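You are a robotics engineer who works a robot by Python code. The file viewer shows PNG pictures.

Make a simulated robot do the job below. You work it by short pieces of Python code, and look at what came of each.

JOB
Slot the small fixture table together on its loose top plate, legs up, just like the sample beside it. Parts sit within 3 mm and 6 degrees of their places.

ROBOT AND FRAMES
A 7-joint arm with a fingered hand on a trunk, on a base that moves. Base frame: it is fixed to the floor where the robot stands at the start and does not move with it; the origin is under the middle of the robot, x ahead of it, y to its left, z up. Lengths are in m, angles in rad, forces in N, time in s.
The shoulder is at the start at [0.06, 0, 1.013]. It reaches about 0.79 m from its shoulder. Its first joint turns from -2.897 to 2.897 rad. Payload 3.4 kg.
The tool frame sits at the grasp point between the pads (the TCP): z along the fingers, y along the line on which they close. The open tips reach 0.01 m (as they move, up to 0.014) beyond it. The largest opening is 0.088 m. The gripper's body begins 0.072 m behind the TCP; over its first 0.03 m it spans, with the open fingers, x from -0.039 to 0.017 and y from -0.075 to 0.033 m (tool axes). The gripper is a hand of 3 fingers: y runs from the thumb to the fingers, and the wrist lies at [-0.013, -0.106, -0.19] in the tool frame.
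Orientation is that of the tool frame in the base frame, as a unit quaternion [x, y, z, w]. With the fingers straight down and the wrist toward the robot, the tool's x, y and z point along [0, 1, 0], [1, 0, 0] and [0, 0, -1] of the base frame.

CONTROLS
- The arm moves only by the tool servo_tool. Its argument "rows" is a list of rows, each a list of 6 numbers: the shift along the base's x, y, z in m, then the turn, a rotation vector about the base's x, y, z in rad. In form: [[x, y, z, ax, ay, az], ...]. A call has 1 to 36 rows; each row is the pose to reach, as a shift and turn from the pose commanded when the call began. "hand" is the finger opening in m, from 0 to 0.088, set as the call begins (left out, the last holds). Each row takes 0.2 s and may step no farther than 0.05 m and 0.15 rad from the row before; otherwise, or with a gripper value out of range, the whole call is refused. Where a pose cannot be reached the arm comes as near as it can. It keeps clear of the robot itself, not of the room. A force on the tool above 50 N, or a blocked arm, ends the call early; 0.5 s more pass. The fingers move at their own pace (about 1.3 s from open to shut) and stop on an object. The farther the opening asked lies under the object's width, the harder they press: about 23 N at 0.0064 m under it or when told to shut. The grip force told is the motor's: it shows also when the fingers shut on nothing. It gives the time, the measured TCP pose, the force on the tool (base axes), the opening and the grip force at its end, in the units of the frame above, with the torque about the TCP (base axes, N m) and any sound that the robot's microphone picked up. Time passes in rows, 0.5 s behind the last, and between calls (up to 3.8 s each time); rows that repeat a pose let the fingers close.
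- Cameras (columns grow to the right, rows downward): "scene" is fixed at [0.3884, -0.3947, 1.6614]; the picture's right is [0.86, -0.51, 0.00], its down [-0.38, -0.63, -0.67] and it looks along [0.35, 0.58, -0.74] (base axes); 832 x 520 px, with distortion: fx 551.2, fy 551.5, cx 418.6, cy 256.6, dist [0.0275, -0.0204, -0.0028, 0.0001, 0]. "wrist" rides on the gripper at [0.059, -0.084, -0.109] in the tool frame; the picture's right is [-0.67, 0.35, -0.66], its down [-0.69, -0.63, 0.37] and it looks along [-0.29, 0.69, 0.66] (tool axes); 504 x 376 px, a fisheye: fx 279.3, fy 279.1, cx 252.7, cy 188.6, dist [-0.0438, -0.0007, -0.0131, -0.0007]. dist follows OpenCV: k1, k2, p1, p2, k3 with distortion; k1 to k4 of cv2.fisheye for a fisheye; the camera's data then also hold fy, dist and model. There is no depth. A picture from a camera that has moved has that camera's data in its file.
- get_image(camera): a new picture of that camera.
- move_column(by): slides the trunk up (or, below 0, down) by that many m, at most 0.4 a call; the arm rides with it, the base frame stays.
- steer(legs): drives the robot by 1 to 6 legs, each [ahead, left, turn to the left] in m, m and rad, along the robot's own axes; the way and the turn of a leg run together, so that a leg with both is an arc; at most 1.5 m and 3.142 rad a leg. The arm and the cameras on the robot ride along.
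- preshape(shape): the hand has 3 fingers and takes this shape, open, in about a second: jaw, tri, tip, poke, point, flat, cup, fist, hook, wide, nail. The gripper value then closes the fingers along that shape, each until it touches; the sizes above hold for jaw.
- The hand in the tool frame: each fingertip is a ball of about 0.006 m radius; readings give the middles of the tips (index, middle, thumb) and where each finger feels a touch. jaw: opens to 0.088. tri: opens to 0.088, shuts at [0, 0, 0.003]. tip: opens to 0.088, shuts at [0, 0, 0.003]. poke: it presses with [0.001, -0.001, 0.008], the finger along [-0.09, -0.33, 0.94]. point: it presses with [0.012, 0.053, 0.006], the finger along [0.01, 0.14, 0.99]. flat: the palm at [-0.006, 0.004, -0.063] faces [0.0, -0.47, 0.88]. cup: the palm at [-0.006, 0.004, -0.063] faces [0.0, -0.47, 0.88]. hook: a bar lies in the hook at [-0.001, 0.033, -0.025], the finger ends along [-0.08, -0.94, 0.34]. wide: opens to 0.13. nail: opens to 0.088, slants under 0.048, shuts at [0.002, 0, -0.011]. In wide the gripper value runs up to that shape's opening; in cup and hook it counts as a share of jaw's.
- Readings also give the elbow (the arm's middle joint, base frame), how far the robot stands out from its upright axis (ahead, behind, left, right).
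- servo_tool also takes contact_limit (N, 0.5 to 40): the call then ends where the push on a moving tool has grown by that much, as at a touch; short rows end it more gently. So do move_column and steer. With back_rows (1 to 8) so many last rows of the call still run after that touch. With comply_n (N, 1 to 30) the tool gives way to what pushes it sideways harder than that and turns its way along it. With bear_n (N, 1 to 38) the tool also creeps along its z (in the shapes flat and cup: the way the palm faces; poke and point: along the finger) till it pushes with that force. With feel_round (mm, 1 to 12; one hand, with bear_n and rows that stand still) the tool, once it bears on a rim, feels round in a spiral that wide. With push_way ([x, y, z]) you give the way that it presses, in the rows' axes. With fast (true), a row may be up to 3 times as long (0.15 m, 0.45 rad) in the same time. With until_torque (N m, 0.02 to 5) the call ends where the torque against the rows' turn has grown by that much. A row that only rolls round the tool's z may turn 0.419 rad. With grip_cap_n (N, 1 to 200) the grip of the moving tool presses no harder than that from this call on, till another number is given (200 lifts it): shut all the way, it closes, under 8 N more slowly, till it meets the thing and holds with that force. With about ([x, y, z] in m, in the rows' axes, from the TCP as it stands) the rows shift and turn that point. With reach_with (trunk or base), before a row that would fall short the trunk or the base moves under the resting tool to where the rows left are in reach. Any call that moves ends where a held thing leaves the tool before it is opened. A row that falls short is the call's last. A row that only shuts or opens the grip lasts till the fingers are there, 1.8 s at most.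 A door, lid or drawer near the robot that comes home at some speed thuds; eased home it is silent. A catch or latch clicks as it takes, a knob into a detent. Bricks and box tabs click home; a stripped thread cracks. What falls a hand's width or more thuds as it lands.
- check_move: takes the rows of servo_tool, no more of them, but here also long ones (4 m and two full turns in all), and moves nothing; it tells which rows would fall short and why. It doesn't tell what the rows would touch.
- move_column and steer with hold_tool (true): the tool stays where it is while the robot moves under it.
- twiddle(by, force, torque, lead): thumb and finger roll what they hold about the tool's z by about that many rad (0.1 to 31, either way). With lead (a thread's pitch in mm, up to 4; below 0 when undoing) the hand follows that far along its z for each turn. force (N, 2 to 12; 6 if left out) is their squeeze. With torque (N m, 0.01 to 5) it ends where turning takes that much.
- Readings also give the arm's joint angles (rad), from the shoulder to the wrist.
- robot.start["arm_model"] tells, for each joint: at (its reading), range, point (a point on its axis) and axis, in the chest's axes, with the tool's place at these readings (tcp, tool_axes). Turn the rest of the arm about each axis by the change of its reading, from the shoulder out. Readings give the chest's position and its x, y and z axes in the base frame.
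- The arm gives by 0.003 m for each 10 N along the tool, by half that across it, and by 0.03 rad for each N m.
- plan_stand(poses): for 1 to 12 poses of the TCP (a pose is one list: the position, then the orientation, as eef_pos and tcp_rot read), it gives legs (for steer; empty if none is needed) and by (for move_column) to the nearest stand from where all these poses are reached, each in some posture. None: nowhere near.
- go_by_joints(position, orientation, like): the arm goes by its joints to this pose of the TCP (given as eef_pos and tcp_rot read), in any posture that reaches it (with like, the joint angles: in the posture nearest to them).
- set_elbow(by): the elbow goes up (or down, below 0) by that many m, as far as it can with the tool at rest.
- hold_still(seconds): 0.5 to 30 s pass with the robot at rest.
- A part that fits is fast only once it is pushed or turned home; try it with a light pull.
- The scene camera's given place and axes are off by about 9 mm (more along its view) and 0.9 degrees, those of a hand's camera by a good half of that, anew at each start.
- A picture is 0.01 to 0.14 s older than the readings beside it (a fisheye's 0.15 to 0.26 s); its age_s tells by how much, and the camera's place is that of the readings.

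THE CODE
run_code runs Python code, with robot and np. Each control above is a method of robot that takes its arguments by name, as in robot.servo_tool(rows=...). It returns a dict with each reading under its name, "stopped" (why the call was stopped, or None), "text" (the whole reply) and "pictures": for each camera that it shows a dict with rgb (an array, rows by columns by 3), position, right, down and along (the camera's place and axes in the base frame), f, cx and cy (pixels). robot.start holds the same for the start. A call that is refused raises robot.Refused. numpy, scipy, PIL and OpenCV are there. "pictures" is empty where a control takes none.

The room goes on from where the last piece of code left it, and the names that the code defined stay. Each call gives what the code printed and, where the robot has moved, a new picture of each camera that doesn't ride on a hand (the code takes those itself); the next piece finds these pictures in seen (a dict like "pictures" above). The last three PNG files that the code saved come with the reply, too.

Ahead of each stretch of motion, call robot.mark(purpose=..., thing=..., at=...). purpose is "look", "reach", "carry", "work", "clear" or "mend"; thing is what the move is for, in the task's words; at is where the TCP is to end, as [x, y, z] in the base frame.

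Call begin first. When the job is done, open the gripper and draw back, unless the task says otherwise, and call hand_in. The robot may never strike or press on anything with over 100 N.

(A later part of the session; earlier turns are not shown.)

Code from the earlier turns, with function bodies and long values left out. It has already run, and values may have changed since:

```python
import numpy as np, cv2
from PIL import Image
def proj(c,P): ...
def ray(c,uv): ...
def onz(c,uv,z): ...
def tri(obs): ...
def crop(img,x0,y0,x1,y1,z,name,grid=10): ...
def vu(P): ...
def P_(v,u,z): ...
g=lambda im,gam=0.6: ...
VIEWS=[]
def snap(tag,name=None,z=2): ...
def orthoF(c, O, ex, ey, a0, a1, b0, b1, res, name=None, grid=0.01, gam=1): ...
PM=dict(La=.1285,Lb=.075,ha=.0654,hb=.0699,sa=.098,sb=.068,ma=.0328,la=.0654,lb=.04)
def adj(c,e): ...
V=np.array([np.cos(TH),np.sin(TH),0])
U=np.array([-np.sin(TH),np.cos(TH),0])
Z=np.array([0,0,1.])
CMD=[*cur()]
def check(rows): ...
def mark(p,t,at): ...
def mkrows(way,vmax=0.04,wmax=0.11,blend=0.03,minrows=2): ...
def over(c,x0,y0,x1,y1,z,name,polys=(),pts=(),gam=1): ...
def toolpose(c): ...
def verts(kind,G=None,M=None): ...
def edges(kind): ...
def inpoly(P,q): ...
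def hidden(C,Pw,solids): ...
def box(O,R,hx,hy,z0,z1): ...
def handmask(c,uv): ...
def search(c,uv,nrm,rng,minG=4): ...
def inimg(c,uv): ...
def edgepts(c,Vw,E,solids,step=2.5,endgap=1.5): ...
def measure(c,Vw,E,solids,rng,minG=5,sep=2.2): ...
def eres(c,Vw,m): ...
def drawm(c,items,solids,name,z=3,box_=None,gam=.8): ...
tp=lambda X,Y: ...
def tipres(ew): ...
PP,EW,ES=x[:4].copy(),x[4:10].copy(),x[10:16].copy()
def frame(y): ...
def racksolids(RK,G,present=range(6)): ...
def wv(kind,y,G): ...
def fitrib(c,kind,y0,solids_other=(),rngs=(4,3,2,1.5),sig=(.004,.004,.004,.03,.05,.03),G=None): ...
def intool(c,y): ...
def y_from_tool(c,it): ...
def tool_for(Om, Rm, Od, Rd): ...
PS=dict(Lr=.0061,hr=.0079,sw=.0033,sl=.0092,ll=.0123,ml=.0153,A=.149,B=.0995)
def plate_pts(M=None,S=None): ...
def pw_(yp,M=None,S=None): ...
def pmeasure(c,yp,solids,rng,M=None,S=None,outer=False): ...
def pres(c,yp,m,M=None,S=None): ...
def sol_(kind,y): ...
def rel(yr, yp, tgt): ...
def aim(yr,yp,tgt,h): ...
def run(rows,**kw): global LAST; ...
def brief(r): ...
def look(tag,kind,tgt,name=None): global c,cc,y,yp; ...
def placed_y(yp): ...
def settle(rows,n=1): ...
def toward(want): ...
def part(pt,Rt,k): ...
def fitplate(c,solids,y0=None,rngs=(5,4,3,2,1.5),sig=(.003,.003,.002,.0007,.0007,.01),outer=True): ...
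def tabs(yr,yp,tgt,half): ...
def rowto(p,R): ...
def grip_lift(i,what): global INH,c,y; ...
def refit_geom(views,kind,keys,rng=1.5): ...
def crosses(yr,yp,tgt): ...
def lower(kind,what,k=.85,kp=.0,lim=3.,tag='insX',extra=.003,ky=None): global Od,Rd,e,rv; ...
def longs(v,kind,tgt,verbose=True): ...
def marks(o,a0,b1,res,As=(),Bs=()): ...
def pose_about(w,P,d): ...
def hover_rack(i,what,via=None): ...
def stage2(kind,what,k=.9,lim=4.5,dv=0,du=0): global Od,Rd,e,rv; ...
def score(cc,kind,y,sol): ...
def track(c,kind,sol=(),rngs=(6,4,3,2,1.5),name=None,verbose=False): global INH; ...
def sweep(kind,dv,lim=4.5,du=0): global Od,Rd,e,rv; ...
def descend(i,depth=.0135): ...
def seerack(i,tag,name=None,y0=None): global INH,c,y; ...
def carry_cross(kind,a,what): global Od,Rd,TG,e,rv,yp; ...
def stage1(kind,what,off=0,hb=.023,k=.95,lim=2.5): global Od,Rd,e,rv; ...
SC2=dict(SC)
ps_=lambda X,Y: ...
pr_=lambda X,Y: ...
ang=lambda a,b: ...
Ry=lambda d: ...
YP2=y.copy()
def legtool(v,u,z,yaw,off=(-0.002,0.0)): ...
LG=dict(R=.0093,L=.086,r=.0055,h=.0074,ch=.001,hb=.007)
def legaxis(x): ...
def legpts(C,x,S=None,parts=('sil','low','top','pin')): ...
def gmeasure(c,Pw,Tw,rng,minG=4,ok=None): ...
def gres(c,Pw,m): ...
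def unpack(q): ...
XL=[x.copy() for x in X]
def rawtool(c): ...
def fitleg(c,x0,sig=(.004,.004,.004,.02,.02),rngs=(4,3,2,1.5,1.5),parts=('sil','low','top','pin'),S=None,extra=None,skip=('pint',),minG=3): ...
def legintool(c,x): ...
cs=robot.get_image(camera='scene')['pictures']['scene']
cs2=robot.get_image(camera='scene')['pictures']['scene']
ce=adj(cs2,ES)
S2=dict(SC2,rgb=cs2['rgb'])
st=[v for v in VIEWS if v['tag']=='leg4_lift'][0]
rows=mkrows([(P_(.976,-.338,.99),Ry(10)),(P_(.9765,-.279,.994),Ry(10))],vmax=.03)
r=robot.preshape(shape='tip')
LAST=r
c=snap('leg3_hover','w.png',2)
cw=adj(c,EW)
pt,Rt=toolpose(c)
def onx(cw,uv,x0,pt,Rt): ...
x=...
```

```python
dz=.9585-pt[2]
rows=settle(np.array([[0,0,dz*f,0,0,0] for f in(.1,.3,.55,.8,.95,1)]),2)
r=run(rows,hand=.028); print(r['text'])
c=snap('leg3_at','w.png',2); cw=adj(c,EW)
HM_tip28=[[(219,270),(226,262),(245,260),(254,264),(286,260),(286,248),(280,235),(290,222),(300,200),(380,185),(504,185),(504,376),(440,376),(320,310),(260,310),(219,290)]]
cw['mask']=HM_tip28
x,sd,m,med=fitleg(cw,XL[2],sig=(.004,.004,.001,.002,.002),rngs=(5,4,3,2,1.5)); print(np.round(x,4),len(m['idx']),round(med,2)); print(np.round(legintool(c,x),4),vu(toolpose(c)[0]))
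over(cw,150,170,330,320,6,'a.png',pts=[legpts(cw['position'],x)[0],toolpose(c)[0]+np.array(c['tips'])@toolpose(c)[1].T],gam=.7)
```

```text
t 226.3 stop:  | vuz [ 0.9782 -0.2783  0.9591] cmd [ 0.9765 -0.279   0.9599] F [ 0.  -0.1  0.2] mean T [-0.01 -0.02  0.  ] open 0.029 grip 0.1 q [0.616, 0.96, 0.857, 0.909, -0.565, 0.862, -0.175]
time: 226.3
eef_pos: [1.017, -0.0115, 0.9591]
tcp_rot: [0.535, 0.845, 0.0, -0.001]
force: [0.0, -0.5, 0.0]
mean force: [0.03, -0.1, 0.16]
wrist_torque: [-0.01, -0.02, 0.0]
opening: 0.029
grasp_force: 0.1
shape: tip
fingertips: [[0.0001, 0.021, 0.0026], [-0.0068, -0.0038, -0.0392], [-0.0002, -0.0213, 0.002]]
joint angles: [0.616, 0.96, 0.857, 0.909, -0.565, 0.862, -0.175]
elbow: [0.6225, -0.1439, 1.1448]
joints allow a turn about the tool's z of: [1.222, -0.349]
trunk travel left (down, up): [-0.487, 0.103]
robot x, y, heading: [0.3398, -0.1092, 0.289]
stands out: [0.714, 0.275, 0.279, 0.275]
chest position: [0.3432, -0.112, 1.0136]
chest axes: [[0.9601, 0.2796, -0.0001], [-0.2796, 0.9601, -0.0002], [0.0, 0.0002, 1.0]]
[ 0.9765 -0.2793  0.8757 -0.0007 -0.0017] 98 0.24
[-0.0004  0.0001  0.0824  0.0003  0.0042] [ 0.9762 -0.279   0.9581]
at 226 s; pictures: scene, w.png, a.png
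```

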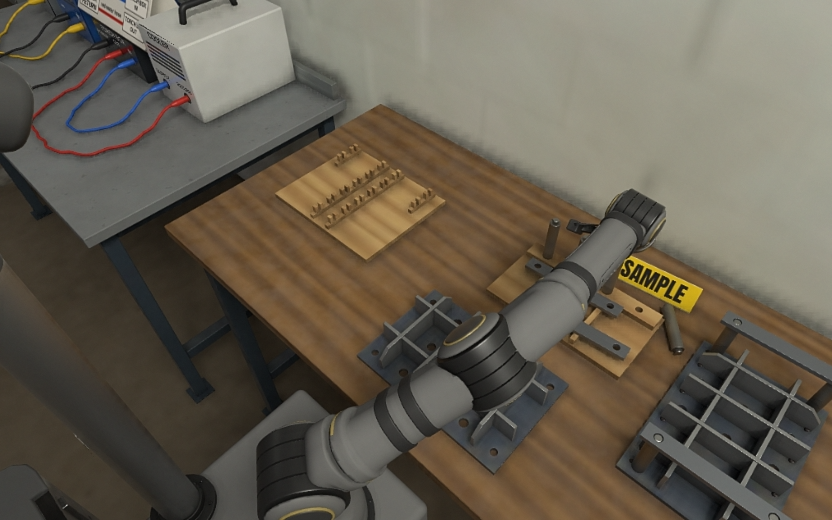

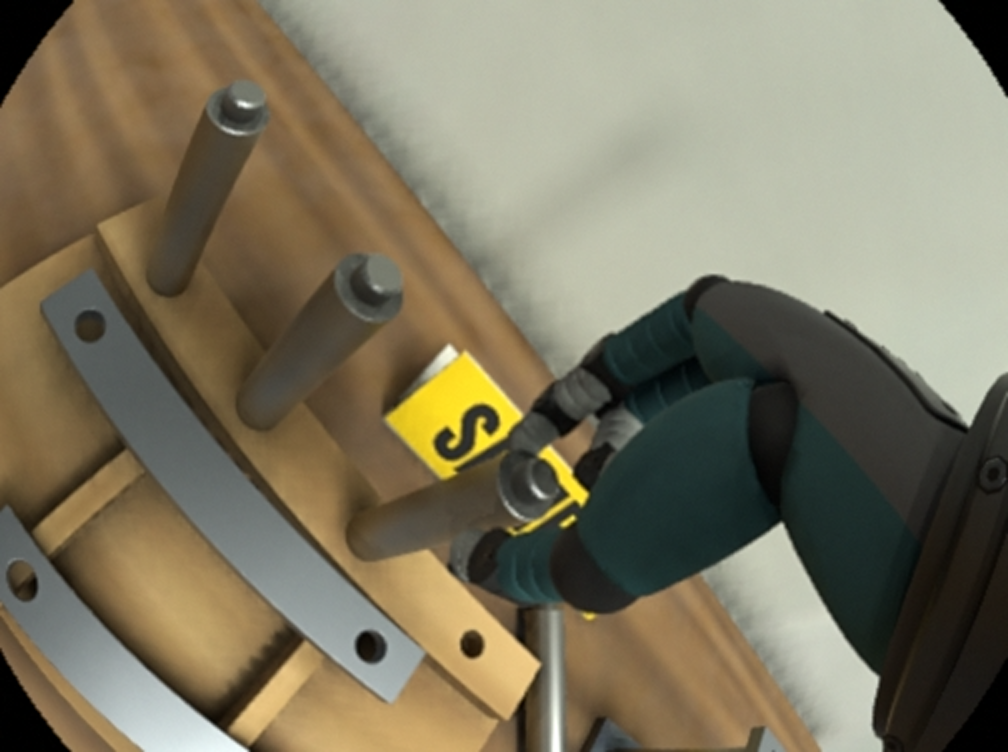

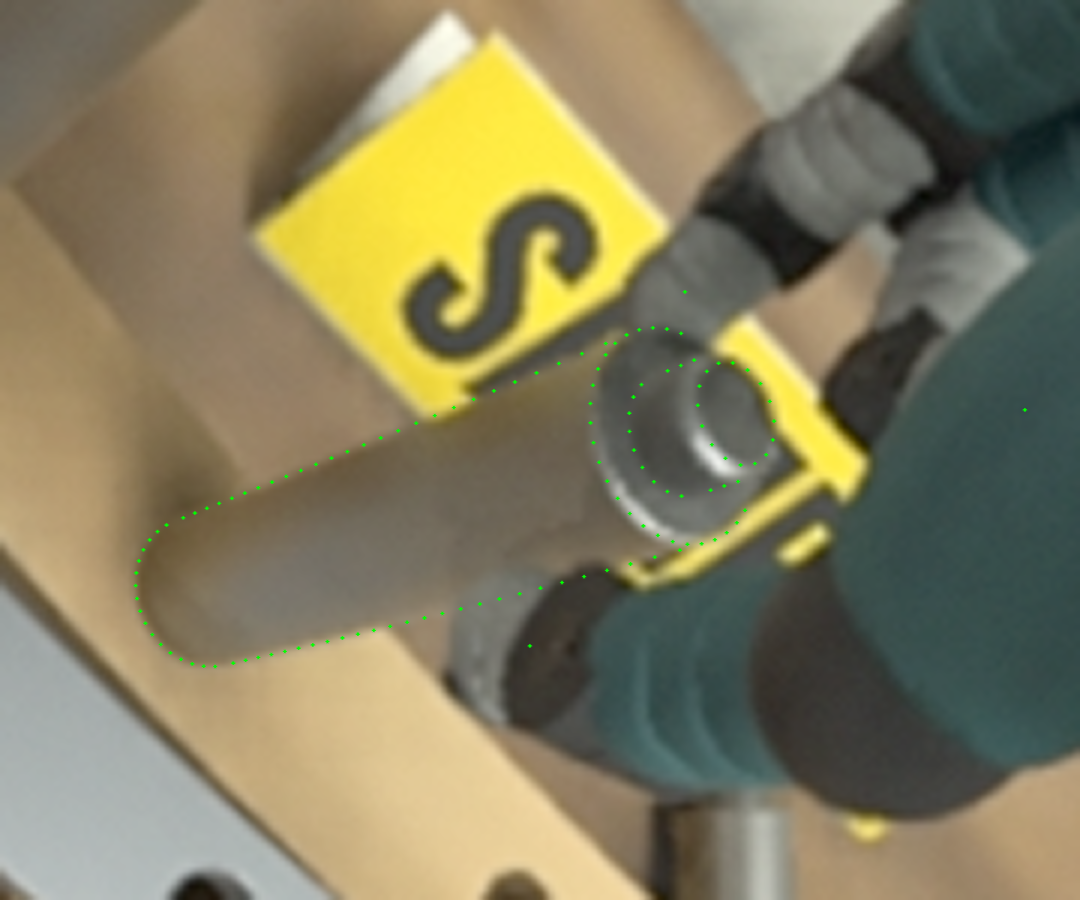

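```python
r=run([[0]*6]*3,hand=0,grip_cap_n=10); print(r['text'])
c=snap('leg3_grip','w.png',2); cw=adj(c,EW)
HM_tip=[[(226,264),(232,255),(250,252),(258,256),(286,252),(286,246),(280,235),(290,222),(300,200),(380,185),(504,185),(504,376),(440,376),(320,300),(262,296),(226,284)]]
cw['mask']=HM_tip
x,sd,m,med=fitleg(cw,x,sig=(.004,.004,.001,.03,.03),rngs=(4,3,2,1.5)); print(np.round(x,4),len(m['idx']),round(med,2)); print(np.round(legintool(c,x),4),vu(toolpose(c)[0]))
over(cw,150,170,330,320,6,'a.png',pts=[legpts(cw['position'],x)[0],toolpose(c)[0]+np.array(c['tips'])@toolpose(c)[1].T],gam=.7)
```

```text
t 228.5 stop:  | vuz [ 0.9784 -0.2782  0.9591] cmd [ 0.9765 -0.279   0.9599] F [0.4 0.1 0.2] mean T [ 0.03 -0.02  0.01] open 0.015 grip 10.1 q [0.616, 0.96, 0.857, 0.911, -0.565, 0.862, -0.175]
  * touch: [[-0.0005, 0.0103, 0.0028], -, [-0.0004, -0.0097, 0.0017]]
time: 228.5
eef_pos: [1.0171, -0.0114, 0.9591]
tcp_rot: [0.535, 0.845, 0.0, -0.001]
force: [0.0, 0.3, -0.2]
mean force: [0.36, 0.17, 0.22]
wrist_torque: [0.03, -0.01, 0.01]
opening: 0.015
grasp_force: 10.1
shape: tip
fingertips: [[-0.0002, 0.012, 0.0036], [-0.0074, -0.0028, -0.0474], [0.0, -0.0137, 0.0025]]
touch: [[-0.0005, 0.0103, 0.0028], -, [-0.0004, -0.0097, 0.0017]]
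joint angles: [0.616, 0.96, 0.857, 0.911, -0.565, 0.862, -0.175]
elbow: [0.6225, -0.1439, 1.1448]
joints allow a turn about the tool's z of: [1.222, -0.349]
trunk travel left (down, up): [-0.487, 0.103]
robot x, y, heading: [0.3398, -0.1092, 0.289]
stands out: [0.712, 0.275, 0.279, 0.275]
chest position: [0.3432, -0.1119, 1.0136]
chest axes: [[0.9601, 0.2796, -0.0002], [-0.2796, 0.9601, -0.0002], [0.0001, 0.0003, 1.0]]
[ 0.9768 -0.2795  0.8748 -0.0098 -0.0059] 88 0.17
[-0.0009 -0.0006  0.0832  0.0028  0.0134] [ 0.9764 -0.279   0.958 ]
at 229 s; pictures: scene, w.png, a.png
```

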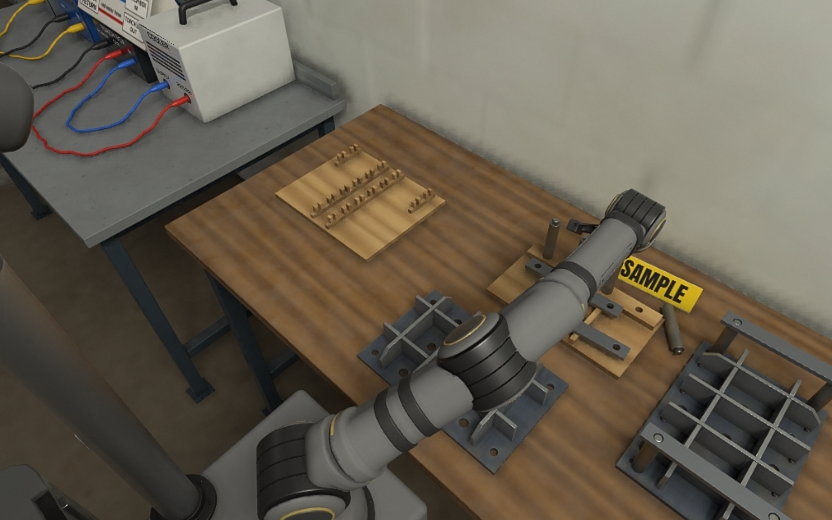

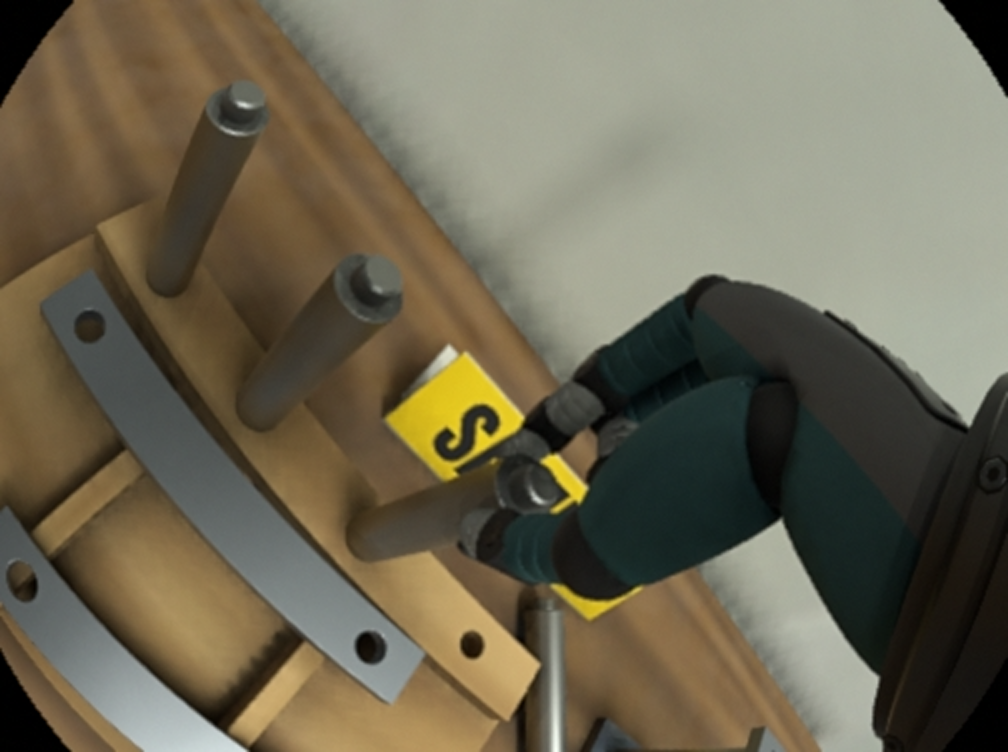

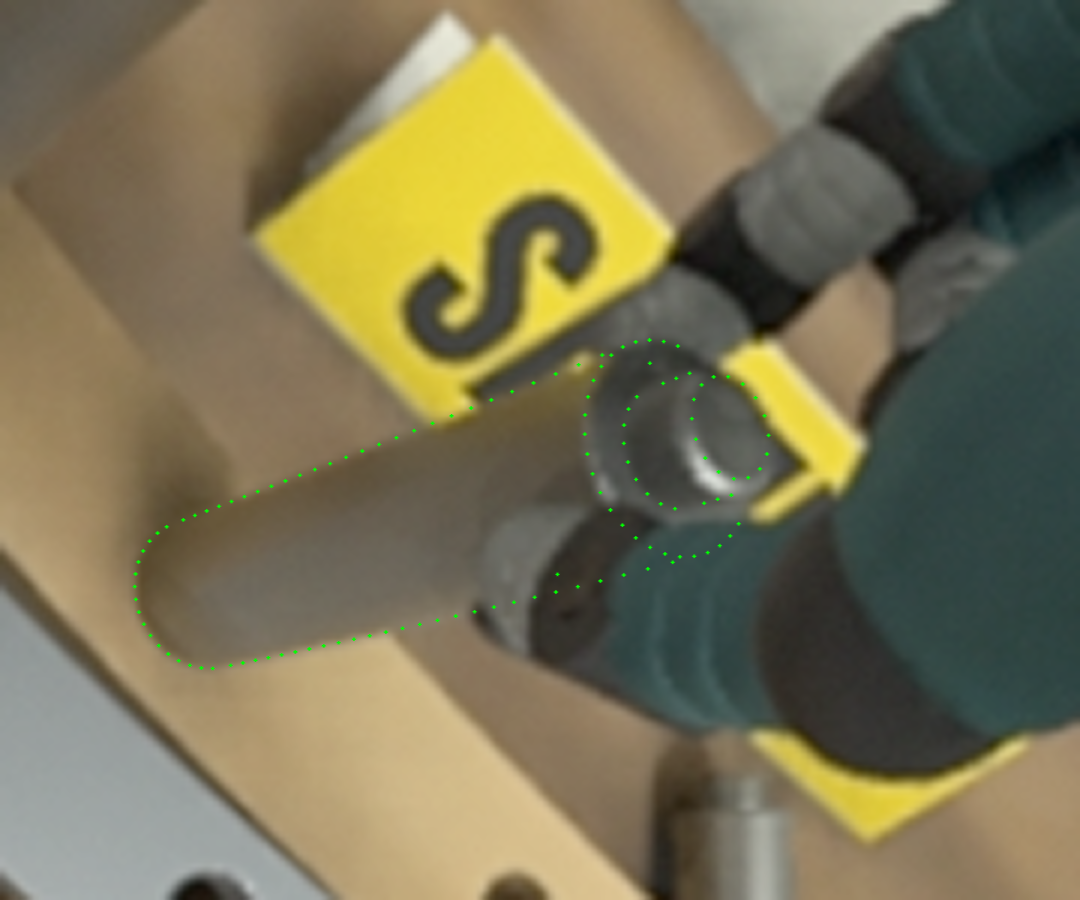

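```python
mark('carry','leg',P_(.6013,-.3106,.941))
print([k for k in LAST.keys()])
r=run([[0,0,z,0,0,0] for z in(.001,.0025,.005)]); print(r['fingertips'])
def touches(r):
    t=r.get('touch'); return t
print(touches(r))
c=snap('leg3_lift5','w.png',2)
```

```text
['stopped', 'text', 'time', 'eef_pos', 'tcp_rot', 'force', 'mean force', 'wrist_torque', 'opening', 'grasp_force', 'shape', 'fingertips', 'touch', 'joint angles', 'elbow', "joints allow a turn about the tool's z of", 'trunk travel left (down, up)', 'robot x, y, heading', 'stands out', 'chest position', 'chest axes', 'pictures']
t 229.5 stop:  | vuz [ 0.9755 -0.278   0.9639] cmd [ 0.9765 -0.279   0.9649] F [ 0.5  0.8 -2.8]  T [ 0.02 -0.05 -0.03] open 0.0145 grip 9.7 q [0.616, 0.953, 0.859, 0.909, -0.562, 0.869, -0.175]
  * touch: [[0.0004, 0.0104, 0.0028], -, [0.001, -0.0107, 0.0025]]
[[-0.0002, 0.012, 0.0036], [-0.0066, -0.0015, -0.0501], [0.0, -0.0137, 0.0025]]
[[0.0004, 0.0104, 0.0028], None, [0.001, -0.0107, 0.0025]]
at 230 s; pictures: scene, w.png
```

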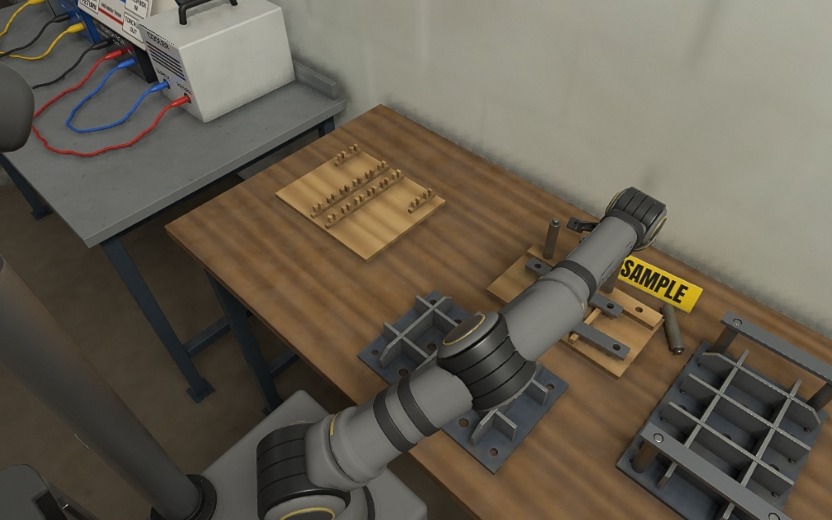

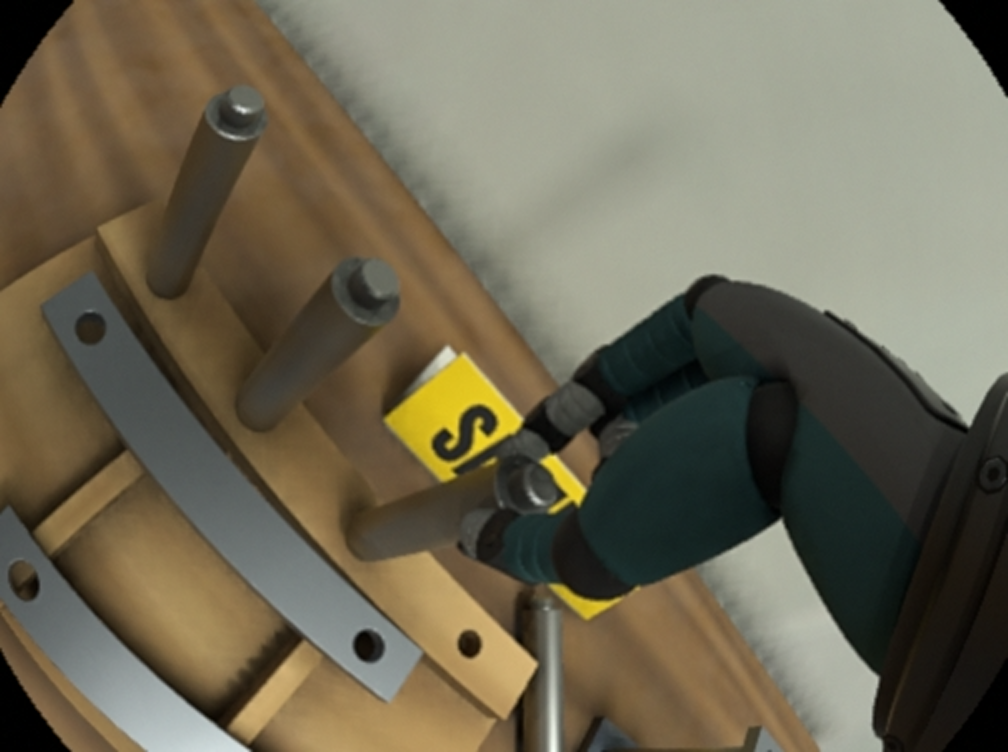

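```python
def hole(yp,sv,su):
    O,R=frame(yp); return O+R@[su*PM['La'],-sv*PM['Lb'],0]
H=hole(YP2,-1,-1); print(vu(H))
p0=CMD[0].copy()
way=[(p0+Z*.012,Ry(10)),(p0+Z*.035-V*.004,Ry(10)),(P_(.88,-.295,1.01),Ry(18)),(P_(.70,-.31,1.01),Ry(36)),(H+Z*.151,Ry(40)),(H+Z*.105,Ry(40))]
rows=settle(mkrows(way,vmax=.028,blend=.025),3); print(len(rows)); print(np.round(np.linalg.norm(np.diff(np.r_[np.zeros((1,3)),rows[:,:3]],axis=0),axis=1),3))
ck=check(rows)
```

```text
[ 0.601  -0.3105  0.859 ]
21
[0.009 0.018 0.027 0.028 0.028 0.028 0.028 0.028 0.028 0.028 0.028 0.028 0.028 0.028 0.028 0.025 0.018 0.009 0.    0.    0.   ]
check: every row is in reach | fingertips at the last pose, as now bent (base frame): [[0.669, -0.131, 0.961], [0.666, -0.147, 1.014], [0.653, -0.153, 0.962]]
at 230 s; pictures: scene
```

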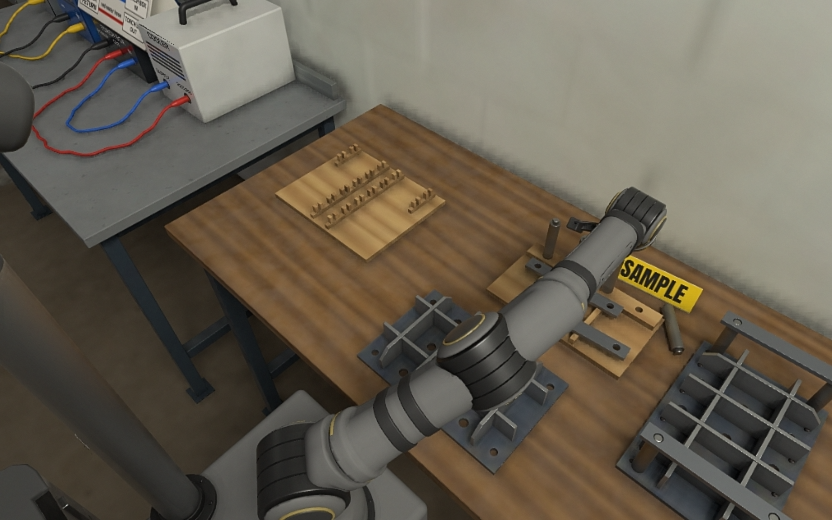

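```python
rows=np.r_[[[0,0,.003,0,0,0]],rows]
r=run(rows); print(r['fingertips'])
c=snap('leg3_over','w.png',2)
```

```text
t 235.6 stop:  | vuz [ 0.6005 -0.3108  0.9645] cmd [ 0.601  -0.3105  0.964 ] F [-0.   0.1 -2.4] mean T [-0.   -0.01 -0.01] open 0.0145 grip 10.1 q [1.237, -0.276, 0.332, 2.332, 0.789, 1.22, -1.941]
  * touch: [[0.0001, 0.0085, 0.0026], -, [-0.0002, -0.01, 0.0017]]
[[-0.0002, 0.012, 0.0036], [-0.0066, -0.0015, -0.0501], [0.0012, -0.0143, 0.0016]]
at 236 s; pictures: scene, w.png
```

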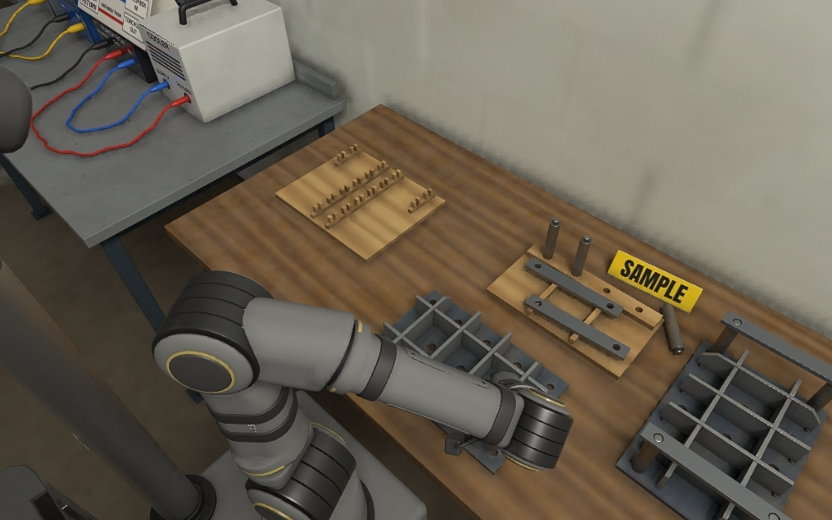

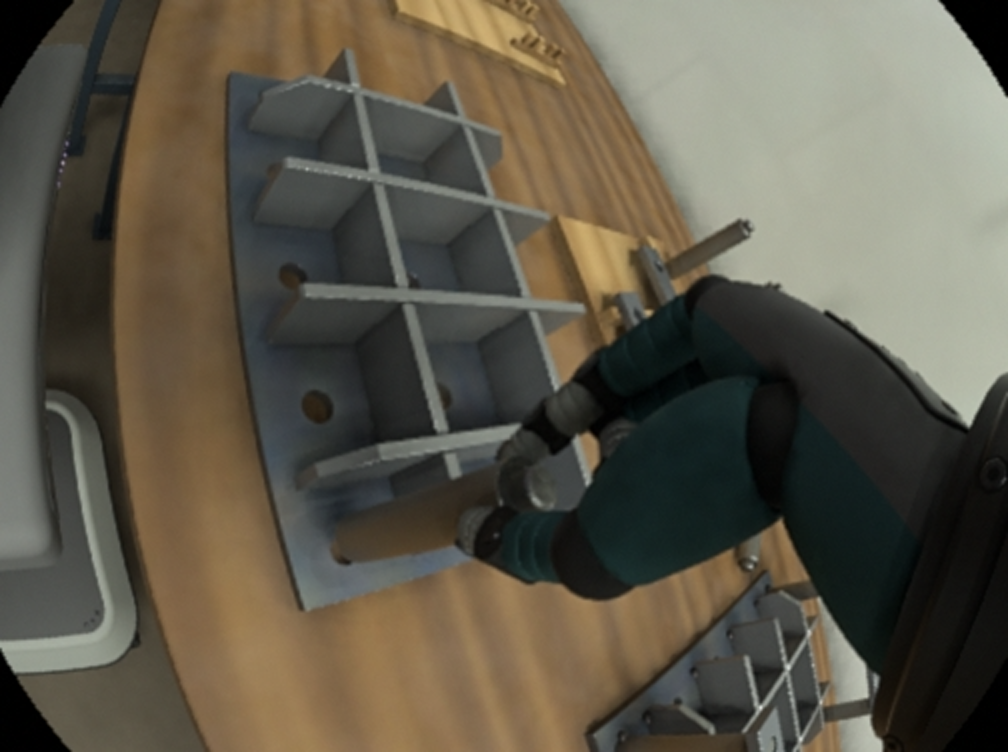

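```python
def xfromtool(c,t):
    pt,Rt=toolpose(c); al=np.array([-t[3],-t[4],-1.]); al/=np.linalg.norm(al); o=np.array([t[0],t[1],0])+al*t[2]/al[2]
    O=pt+Rt@o; a=Rt@al; return np.r_[vu(O),a@V/a[2],a@U/a[2]]
def legmask(cw,x):
    O,a=legaxis(x); t=np.linspace(0,2*np.pi,16,endpoint=False); e1=np.cross(a,U); e2=np.cross(a,e1)
    P=np.concatenate([O+z*a+(LG['R']+.0012)*(np.cos(t)[:,None]*e1+np.sin(t)[:,None]*e2) for z in(-.001,.03,.06,LG['L'])])
    return cv2.convexHull(proj(cw,P).astype(np.float32))[:,0]
HM_fing=[[(245,235),(250,220),(262,208),(274,194),(298,170),(345,140),(380,130),(504,130),(504,376),(440,376),(320,302),(262,297),(224,284),(224,255),(240,248)]]
def leglook(c,t0,hs,name='a.png',gs=(.0006,.0006,.002),yp0=None,box=(140,200,300,320),z=7,parts=('sil','low','top','pin')):
    cw=adj(c,EW); cw['mask']=HM_tip; x0=xfromtool(c,t0)
    ex=lambda x:(legintool(c,x)[:3]-t0[:3])/gs
    x=x0
    for rr in((6,4,3),(3,2,1.5,1.5)): x,sd,m,med=fitleg(cw,x,sig=(.01,.01,.01,.1,.1),rngs=rr,extra=ex,parts=parts)
    t=legintool(c,x); cp=dict(cw,mask=HM_fing+[legmask(cw,x)])
    yp,sdp,mp,medp=fitplate(cp,[sol_(k,y) for k,y in placed_y(YP2)],YP2 if yp0 is None else yp0,rngs=(6,5,4,3,2,1.5),sig=(.004,.004,.002,.0007,.0007,.01))
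    Hh=hole(yp,*hs); O,a=legaxis(x); tip=O-a*LG['hb']
    print('leg in tool',np.round(t,4),'sd',np.round(sd,4),len(m['idx']),round(med,2)); print('plate',np.round(yp,4),np.round(sdp[:3],4),len(mp['idx']),round(medp,2))
    print('pin tip - hole (v,u,z) mm',np.round(vu(tip-Hh)*1000,2),'tilt v,u',np.round(x[3:],4))
    if name:
        tt=np.linspace(0,2*np.pi,24); ring=Hh+PS['Lr']*(np.cos(tt)[:,None]*V+np.sin(tt)[:,None]*U)
        a1=over(cw,*box,z,None,pts=[legpts(cw['position'],x,parts=('sil','low','top','pin','bpin'))[0],pw_(yp)[0][mp['idx']]],polys=[ring],gam=.6)
        a0=over(cw,*box,z,None,gam=.6); Image.fromarray(np.r_[a0,a1]).save(name)
    return dict(x=x,t=t,yp=yp,H=Hh,tip=tip,a=a,c=c)
T0=np.array([-.0003,-.0008,.0828,0,0.01])
K1=leglook(c,T0,(-1,-1))
```

```text
leg in tool [-0.0016 -0.0008  0.0832  0.051  -0.016 ] sd [0.0003 0.0001 0.0005 0.0039 0.0015] 83 0.17
plate [ 0.6755 -0.1851  0.859   0.0001 -0.001  -0.0023] [0.0002 0.0002 0.0003] 161 0.08
pin tip - hole (v,u,z) mm [-3.63  3.37 15.07] tilt v,u [ 0.0468 -0.0231]
at 236 s; pictures: a.png
```

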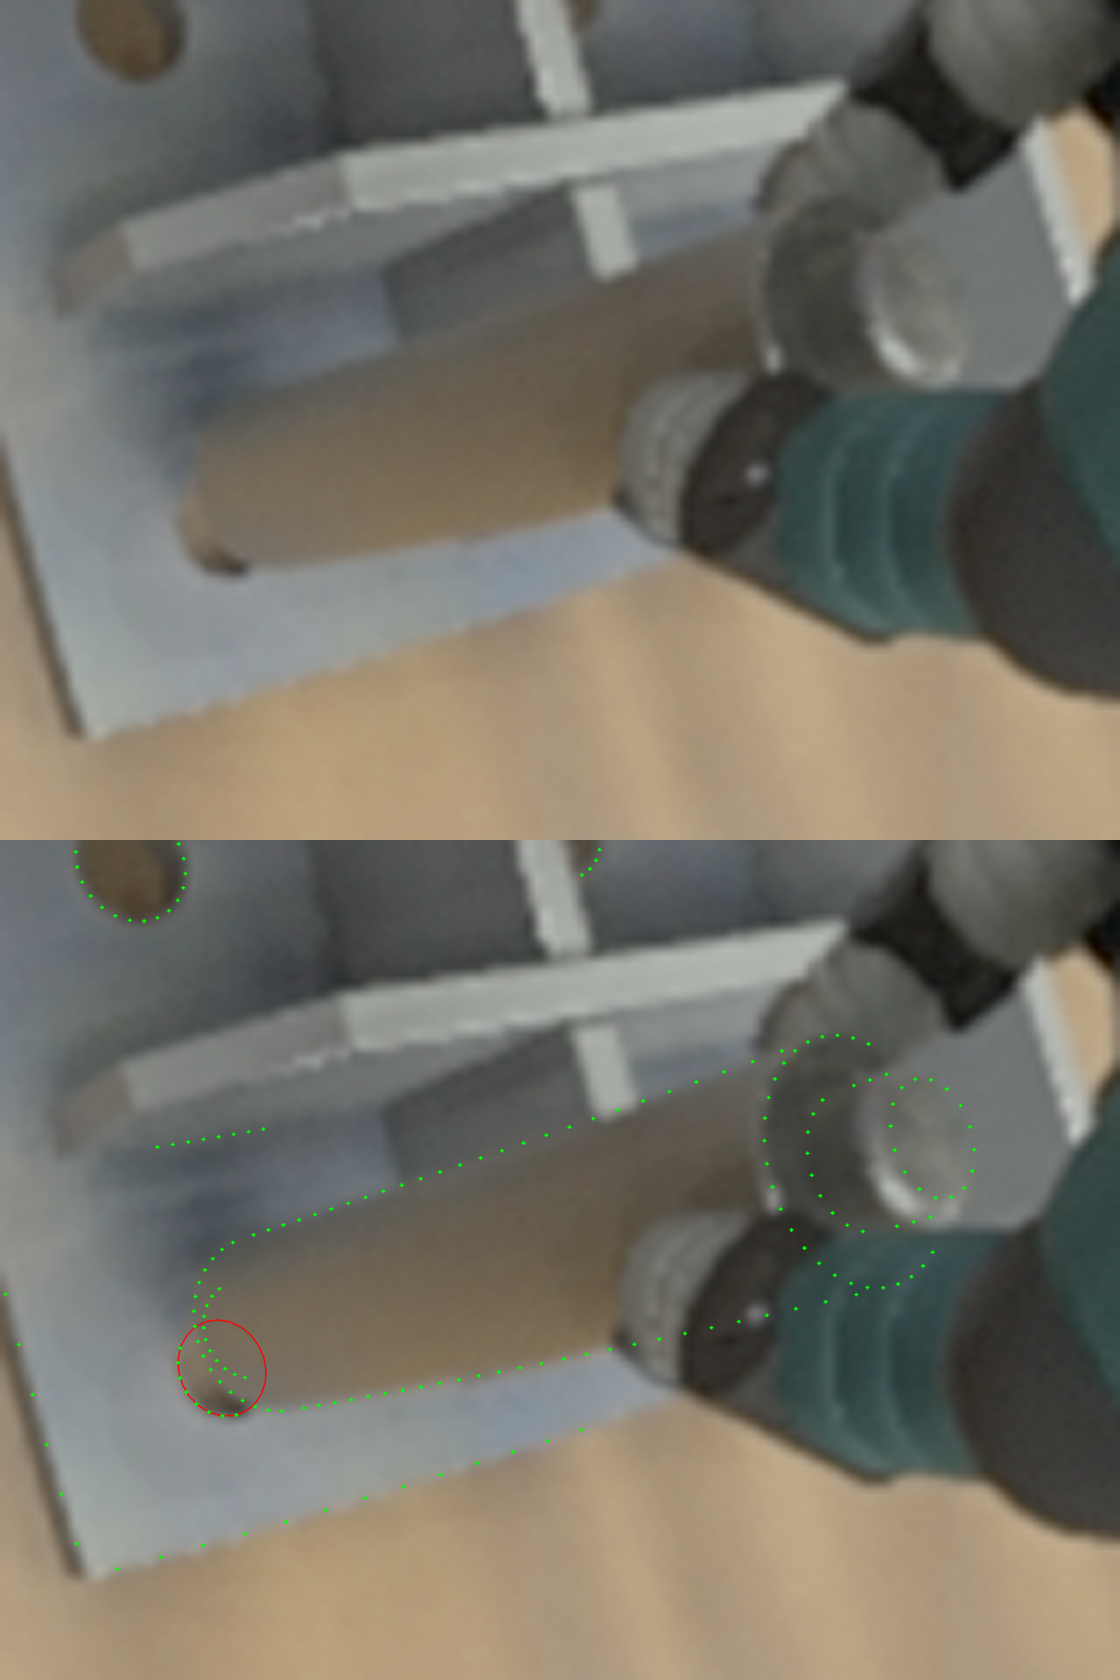

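```python
d=K1['H']+Z*.003-K1['tip']
rows=settle(np.array([[*(d*[f,f,h]),0,0,0] for f,h in((.3,.2),(.7,.5),(1,.8),(1,1))]),2)
r=run(rows); print(r['fingertips'])
c=snap('leg3_near'); K2=leglook(c,K1['t'],(-1,-1),gs=(.001,.0006,.001))
```

```text
t 236.8 stop:  | vuz [ 0.6055 -0.3143  0.9514] cmd [ 0.6047 -0.3139  0.9519] F [ 0.3 -0.3 -2.4] mean T [-0.02  0.01 -0.01] open 0.0145 grip 10.1 q [1.232, -0.23, 0.337, 2.337, 0.792, 1.175, -1.962]
  * touch: [[-0.0001, 0.0091, 0.0031], -, [0.0006, -0.0103, 0.002]]
[[-0.0002, 0.012, 0.0036], [-0.0066, -0.0015, -0.0501], [0.0012, -0.0143, 0.0016]]
leg in tool [-0.0017 -0.0006  0.0837  0.0476 -0.0162] sd [0.0003 0.0001 0.0005 0.0037 0.0017] 84 0.16
plate [ 0.6743 -0.1846  0.8586  0.0002 -0.0008 -0.0011] [0.0002 0.0002 0.0003] 165 0.07
pin tip - hole (v,u,z) mm [ 1.73 -0.24  2.79] tilt v,u [ 0.046  -0.0211]
at 237 s; pictures: scene, a.png
```

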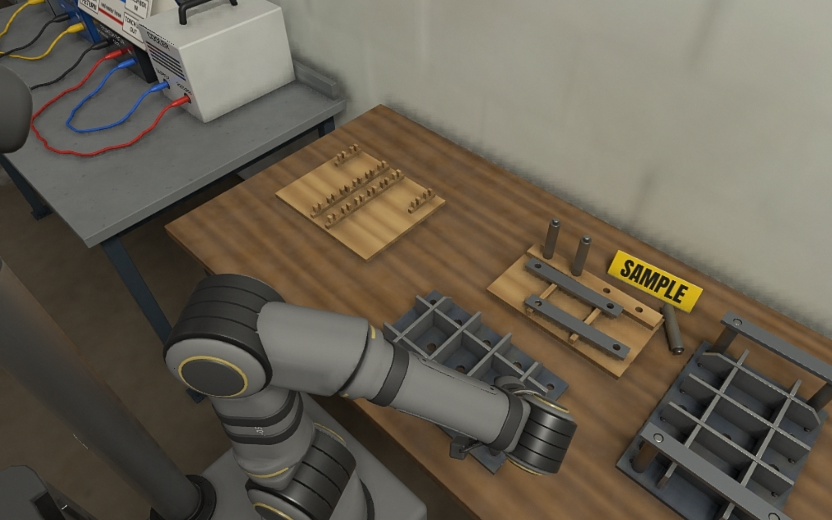

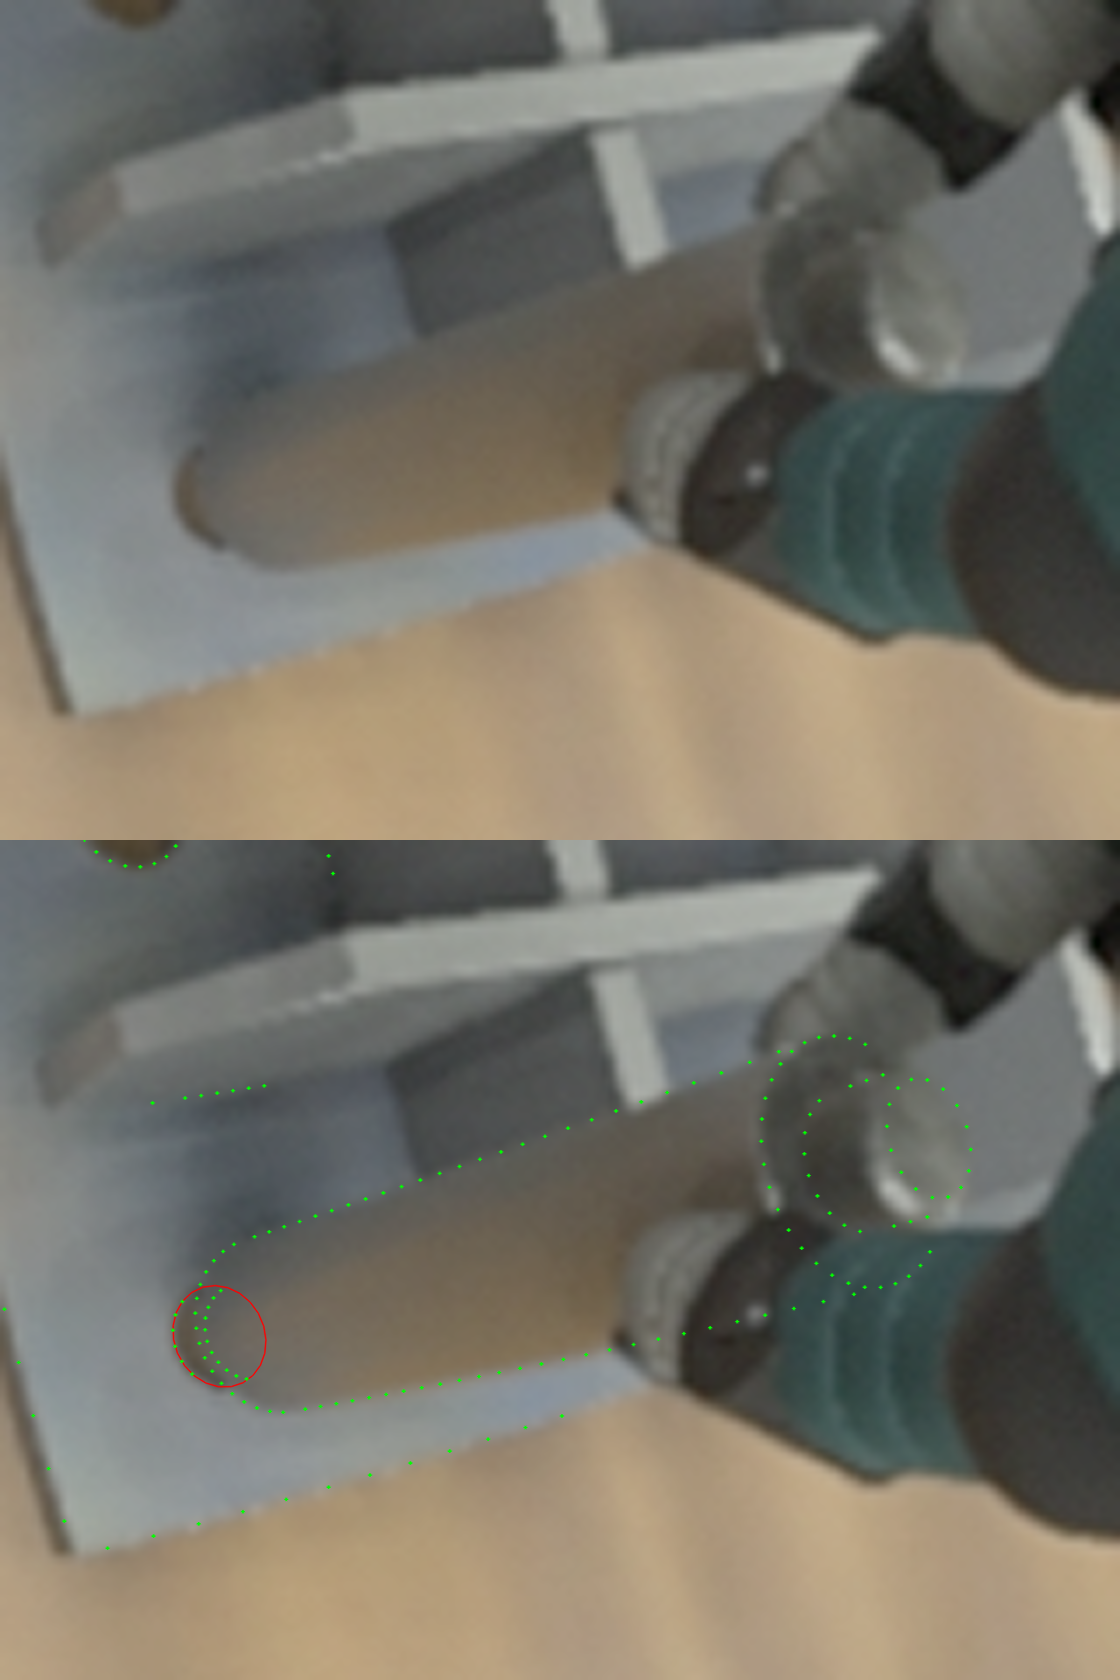

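```python
e=K2['H']-K2['tip']; e[2]=0
rows=[[*(e-Z*.0005),0,0,0],[*(e-Z*.0015),0,0,0],[*(e-Z*.003),0,0,0],[*(e-Z*.005),0,0,0],[*(e-Z*.007),0,0,0],[*(e-Z*.007),0,0,0]]
r=run(rows,contact_limit=3); print(r['fingertips'])
c=snap('leg3_in'); K3=leglook(c,K2['t'],(-1,-1),gs=(.001,.0006,.001))
```

```text
t 238.3 stop:  | vuz [ 0.6033 -0.3141  0.9456] cmd [ 0.6029 -0.3136  0.9449] F [ 0.2  0.1 -2.1]  T [ 0.02 -0.01  0.02] open 0.0144 grip 9.5 q [1.23, -0.22, 0.332, 2.353, 0.796, 1.155, -1.983]
  * touch: [[0.0002, 0.0096, 0.0026], -, [0.0001, -0.0108, 0.0019]]
[[-0.0002, 0.012, 0.0036], [-0.0066, -0.0015, -0.0501], [0.0002, -0.0141, 0.0019]]
leg in tool [-0.0022 -0.0002  0.0836  0.0588 -0.0211] sd [0.0002 0.0001 0.0005 0.0031 0.0016] 84 0.12
plate [ 0.6756 -0.1839  0.8577  0.     -0.001  -0.0005] [0.0002 0.0002 0.0003] 132 0.05
pin tip - hole (v,u,z) mm [-0.54 -0.34 -3.54] tilt v,u [ 0.0562 -0.0265]
at 238 s; pictures: scene, a.png
```

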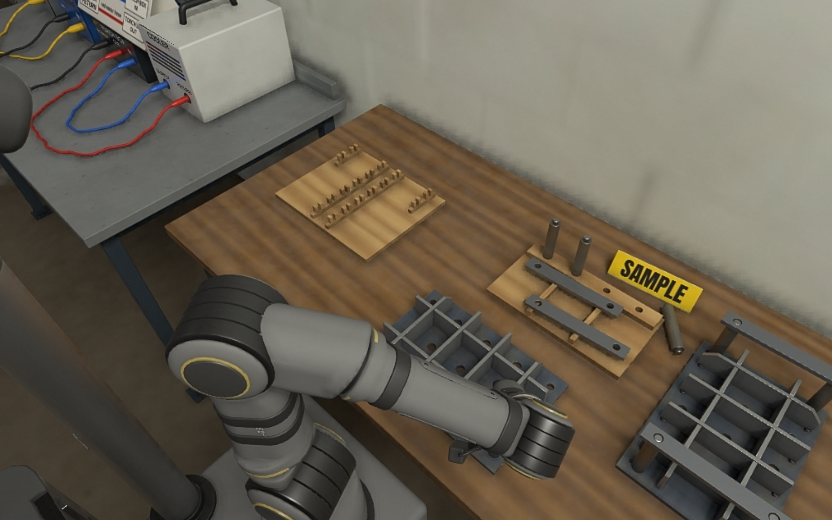

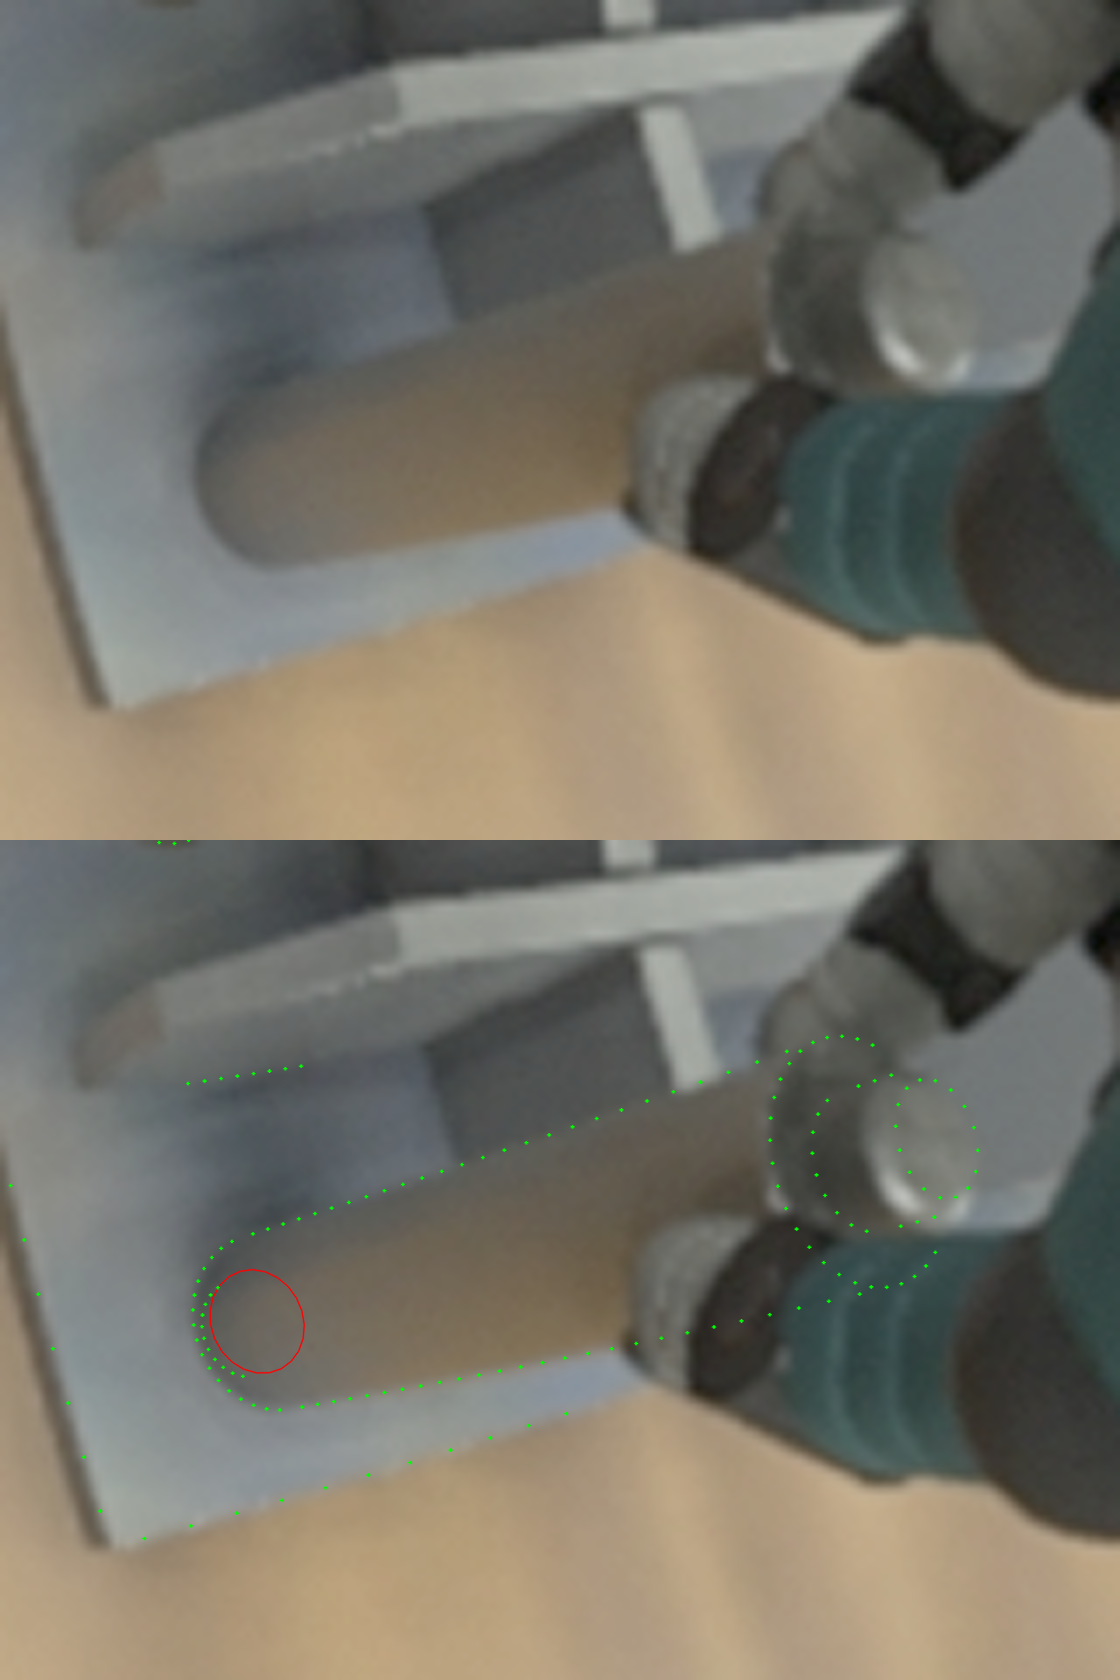

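```python
e=-(V*K3['x'][3]+U*K3['x'][4])*.078
rows=[[*(e*f-Z*h),0,0,0] for f,h in((.35,.0006),(.7,.0013),(1,.002),(1,.003),(1,.004),(1,.005),(1,.006))]
r=run(rows,contact_limit=4); print(r['fingertips'])
c=snap('leg3_down'); K4=leglook(c,K3['t']*[1,1,1,.2,.2],(-1,-1),gs=(.001,.0006,.001))
```

```text
t 239.9 stop: stopped in row 6: the force on the tool changed by as much as was aske | vuz [ 0.5988 -0.3128  0.9446] cmd [ 0.5997 -0.3121  0.9436] F [ 0.6  0.6 -1.6]  T [-0.   -0.01  0.  ] open 0.0145 grip 10.3 q [1.229, -0.236, 0.323, 2.37, 0.798, 1.159, -1.991]
  * touch: [[0.0005, 0.0101, 0.0028], -, [-0.0001, -0.0105, 0.0021]]
[[-0.0002, 0.012, 0.0036], [-0.0066, -0.0015, -0.0501], [0.0002, -0.0141, 0.0019]]
leg in tool [-0.0025  0.0002  0.0839  0.0123 -0.0053] sd [0.0002 0.0001 0.0005 0.0029 0.0014] 83 0.14
plate [ 0.6734 -0.1846  0.8584  0.0001 -0.0008  0.0004] [0.0002 0.0002 0.0003] 152 0.08
pin tip - hole (v,u,z) mm [-0.4  -0.37 -6.22] tilt v,u [ 0.0158 -0.0009]
at 240 s; pictures: scene, a.png
```

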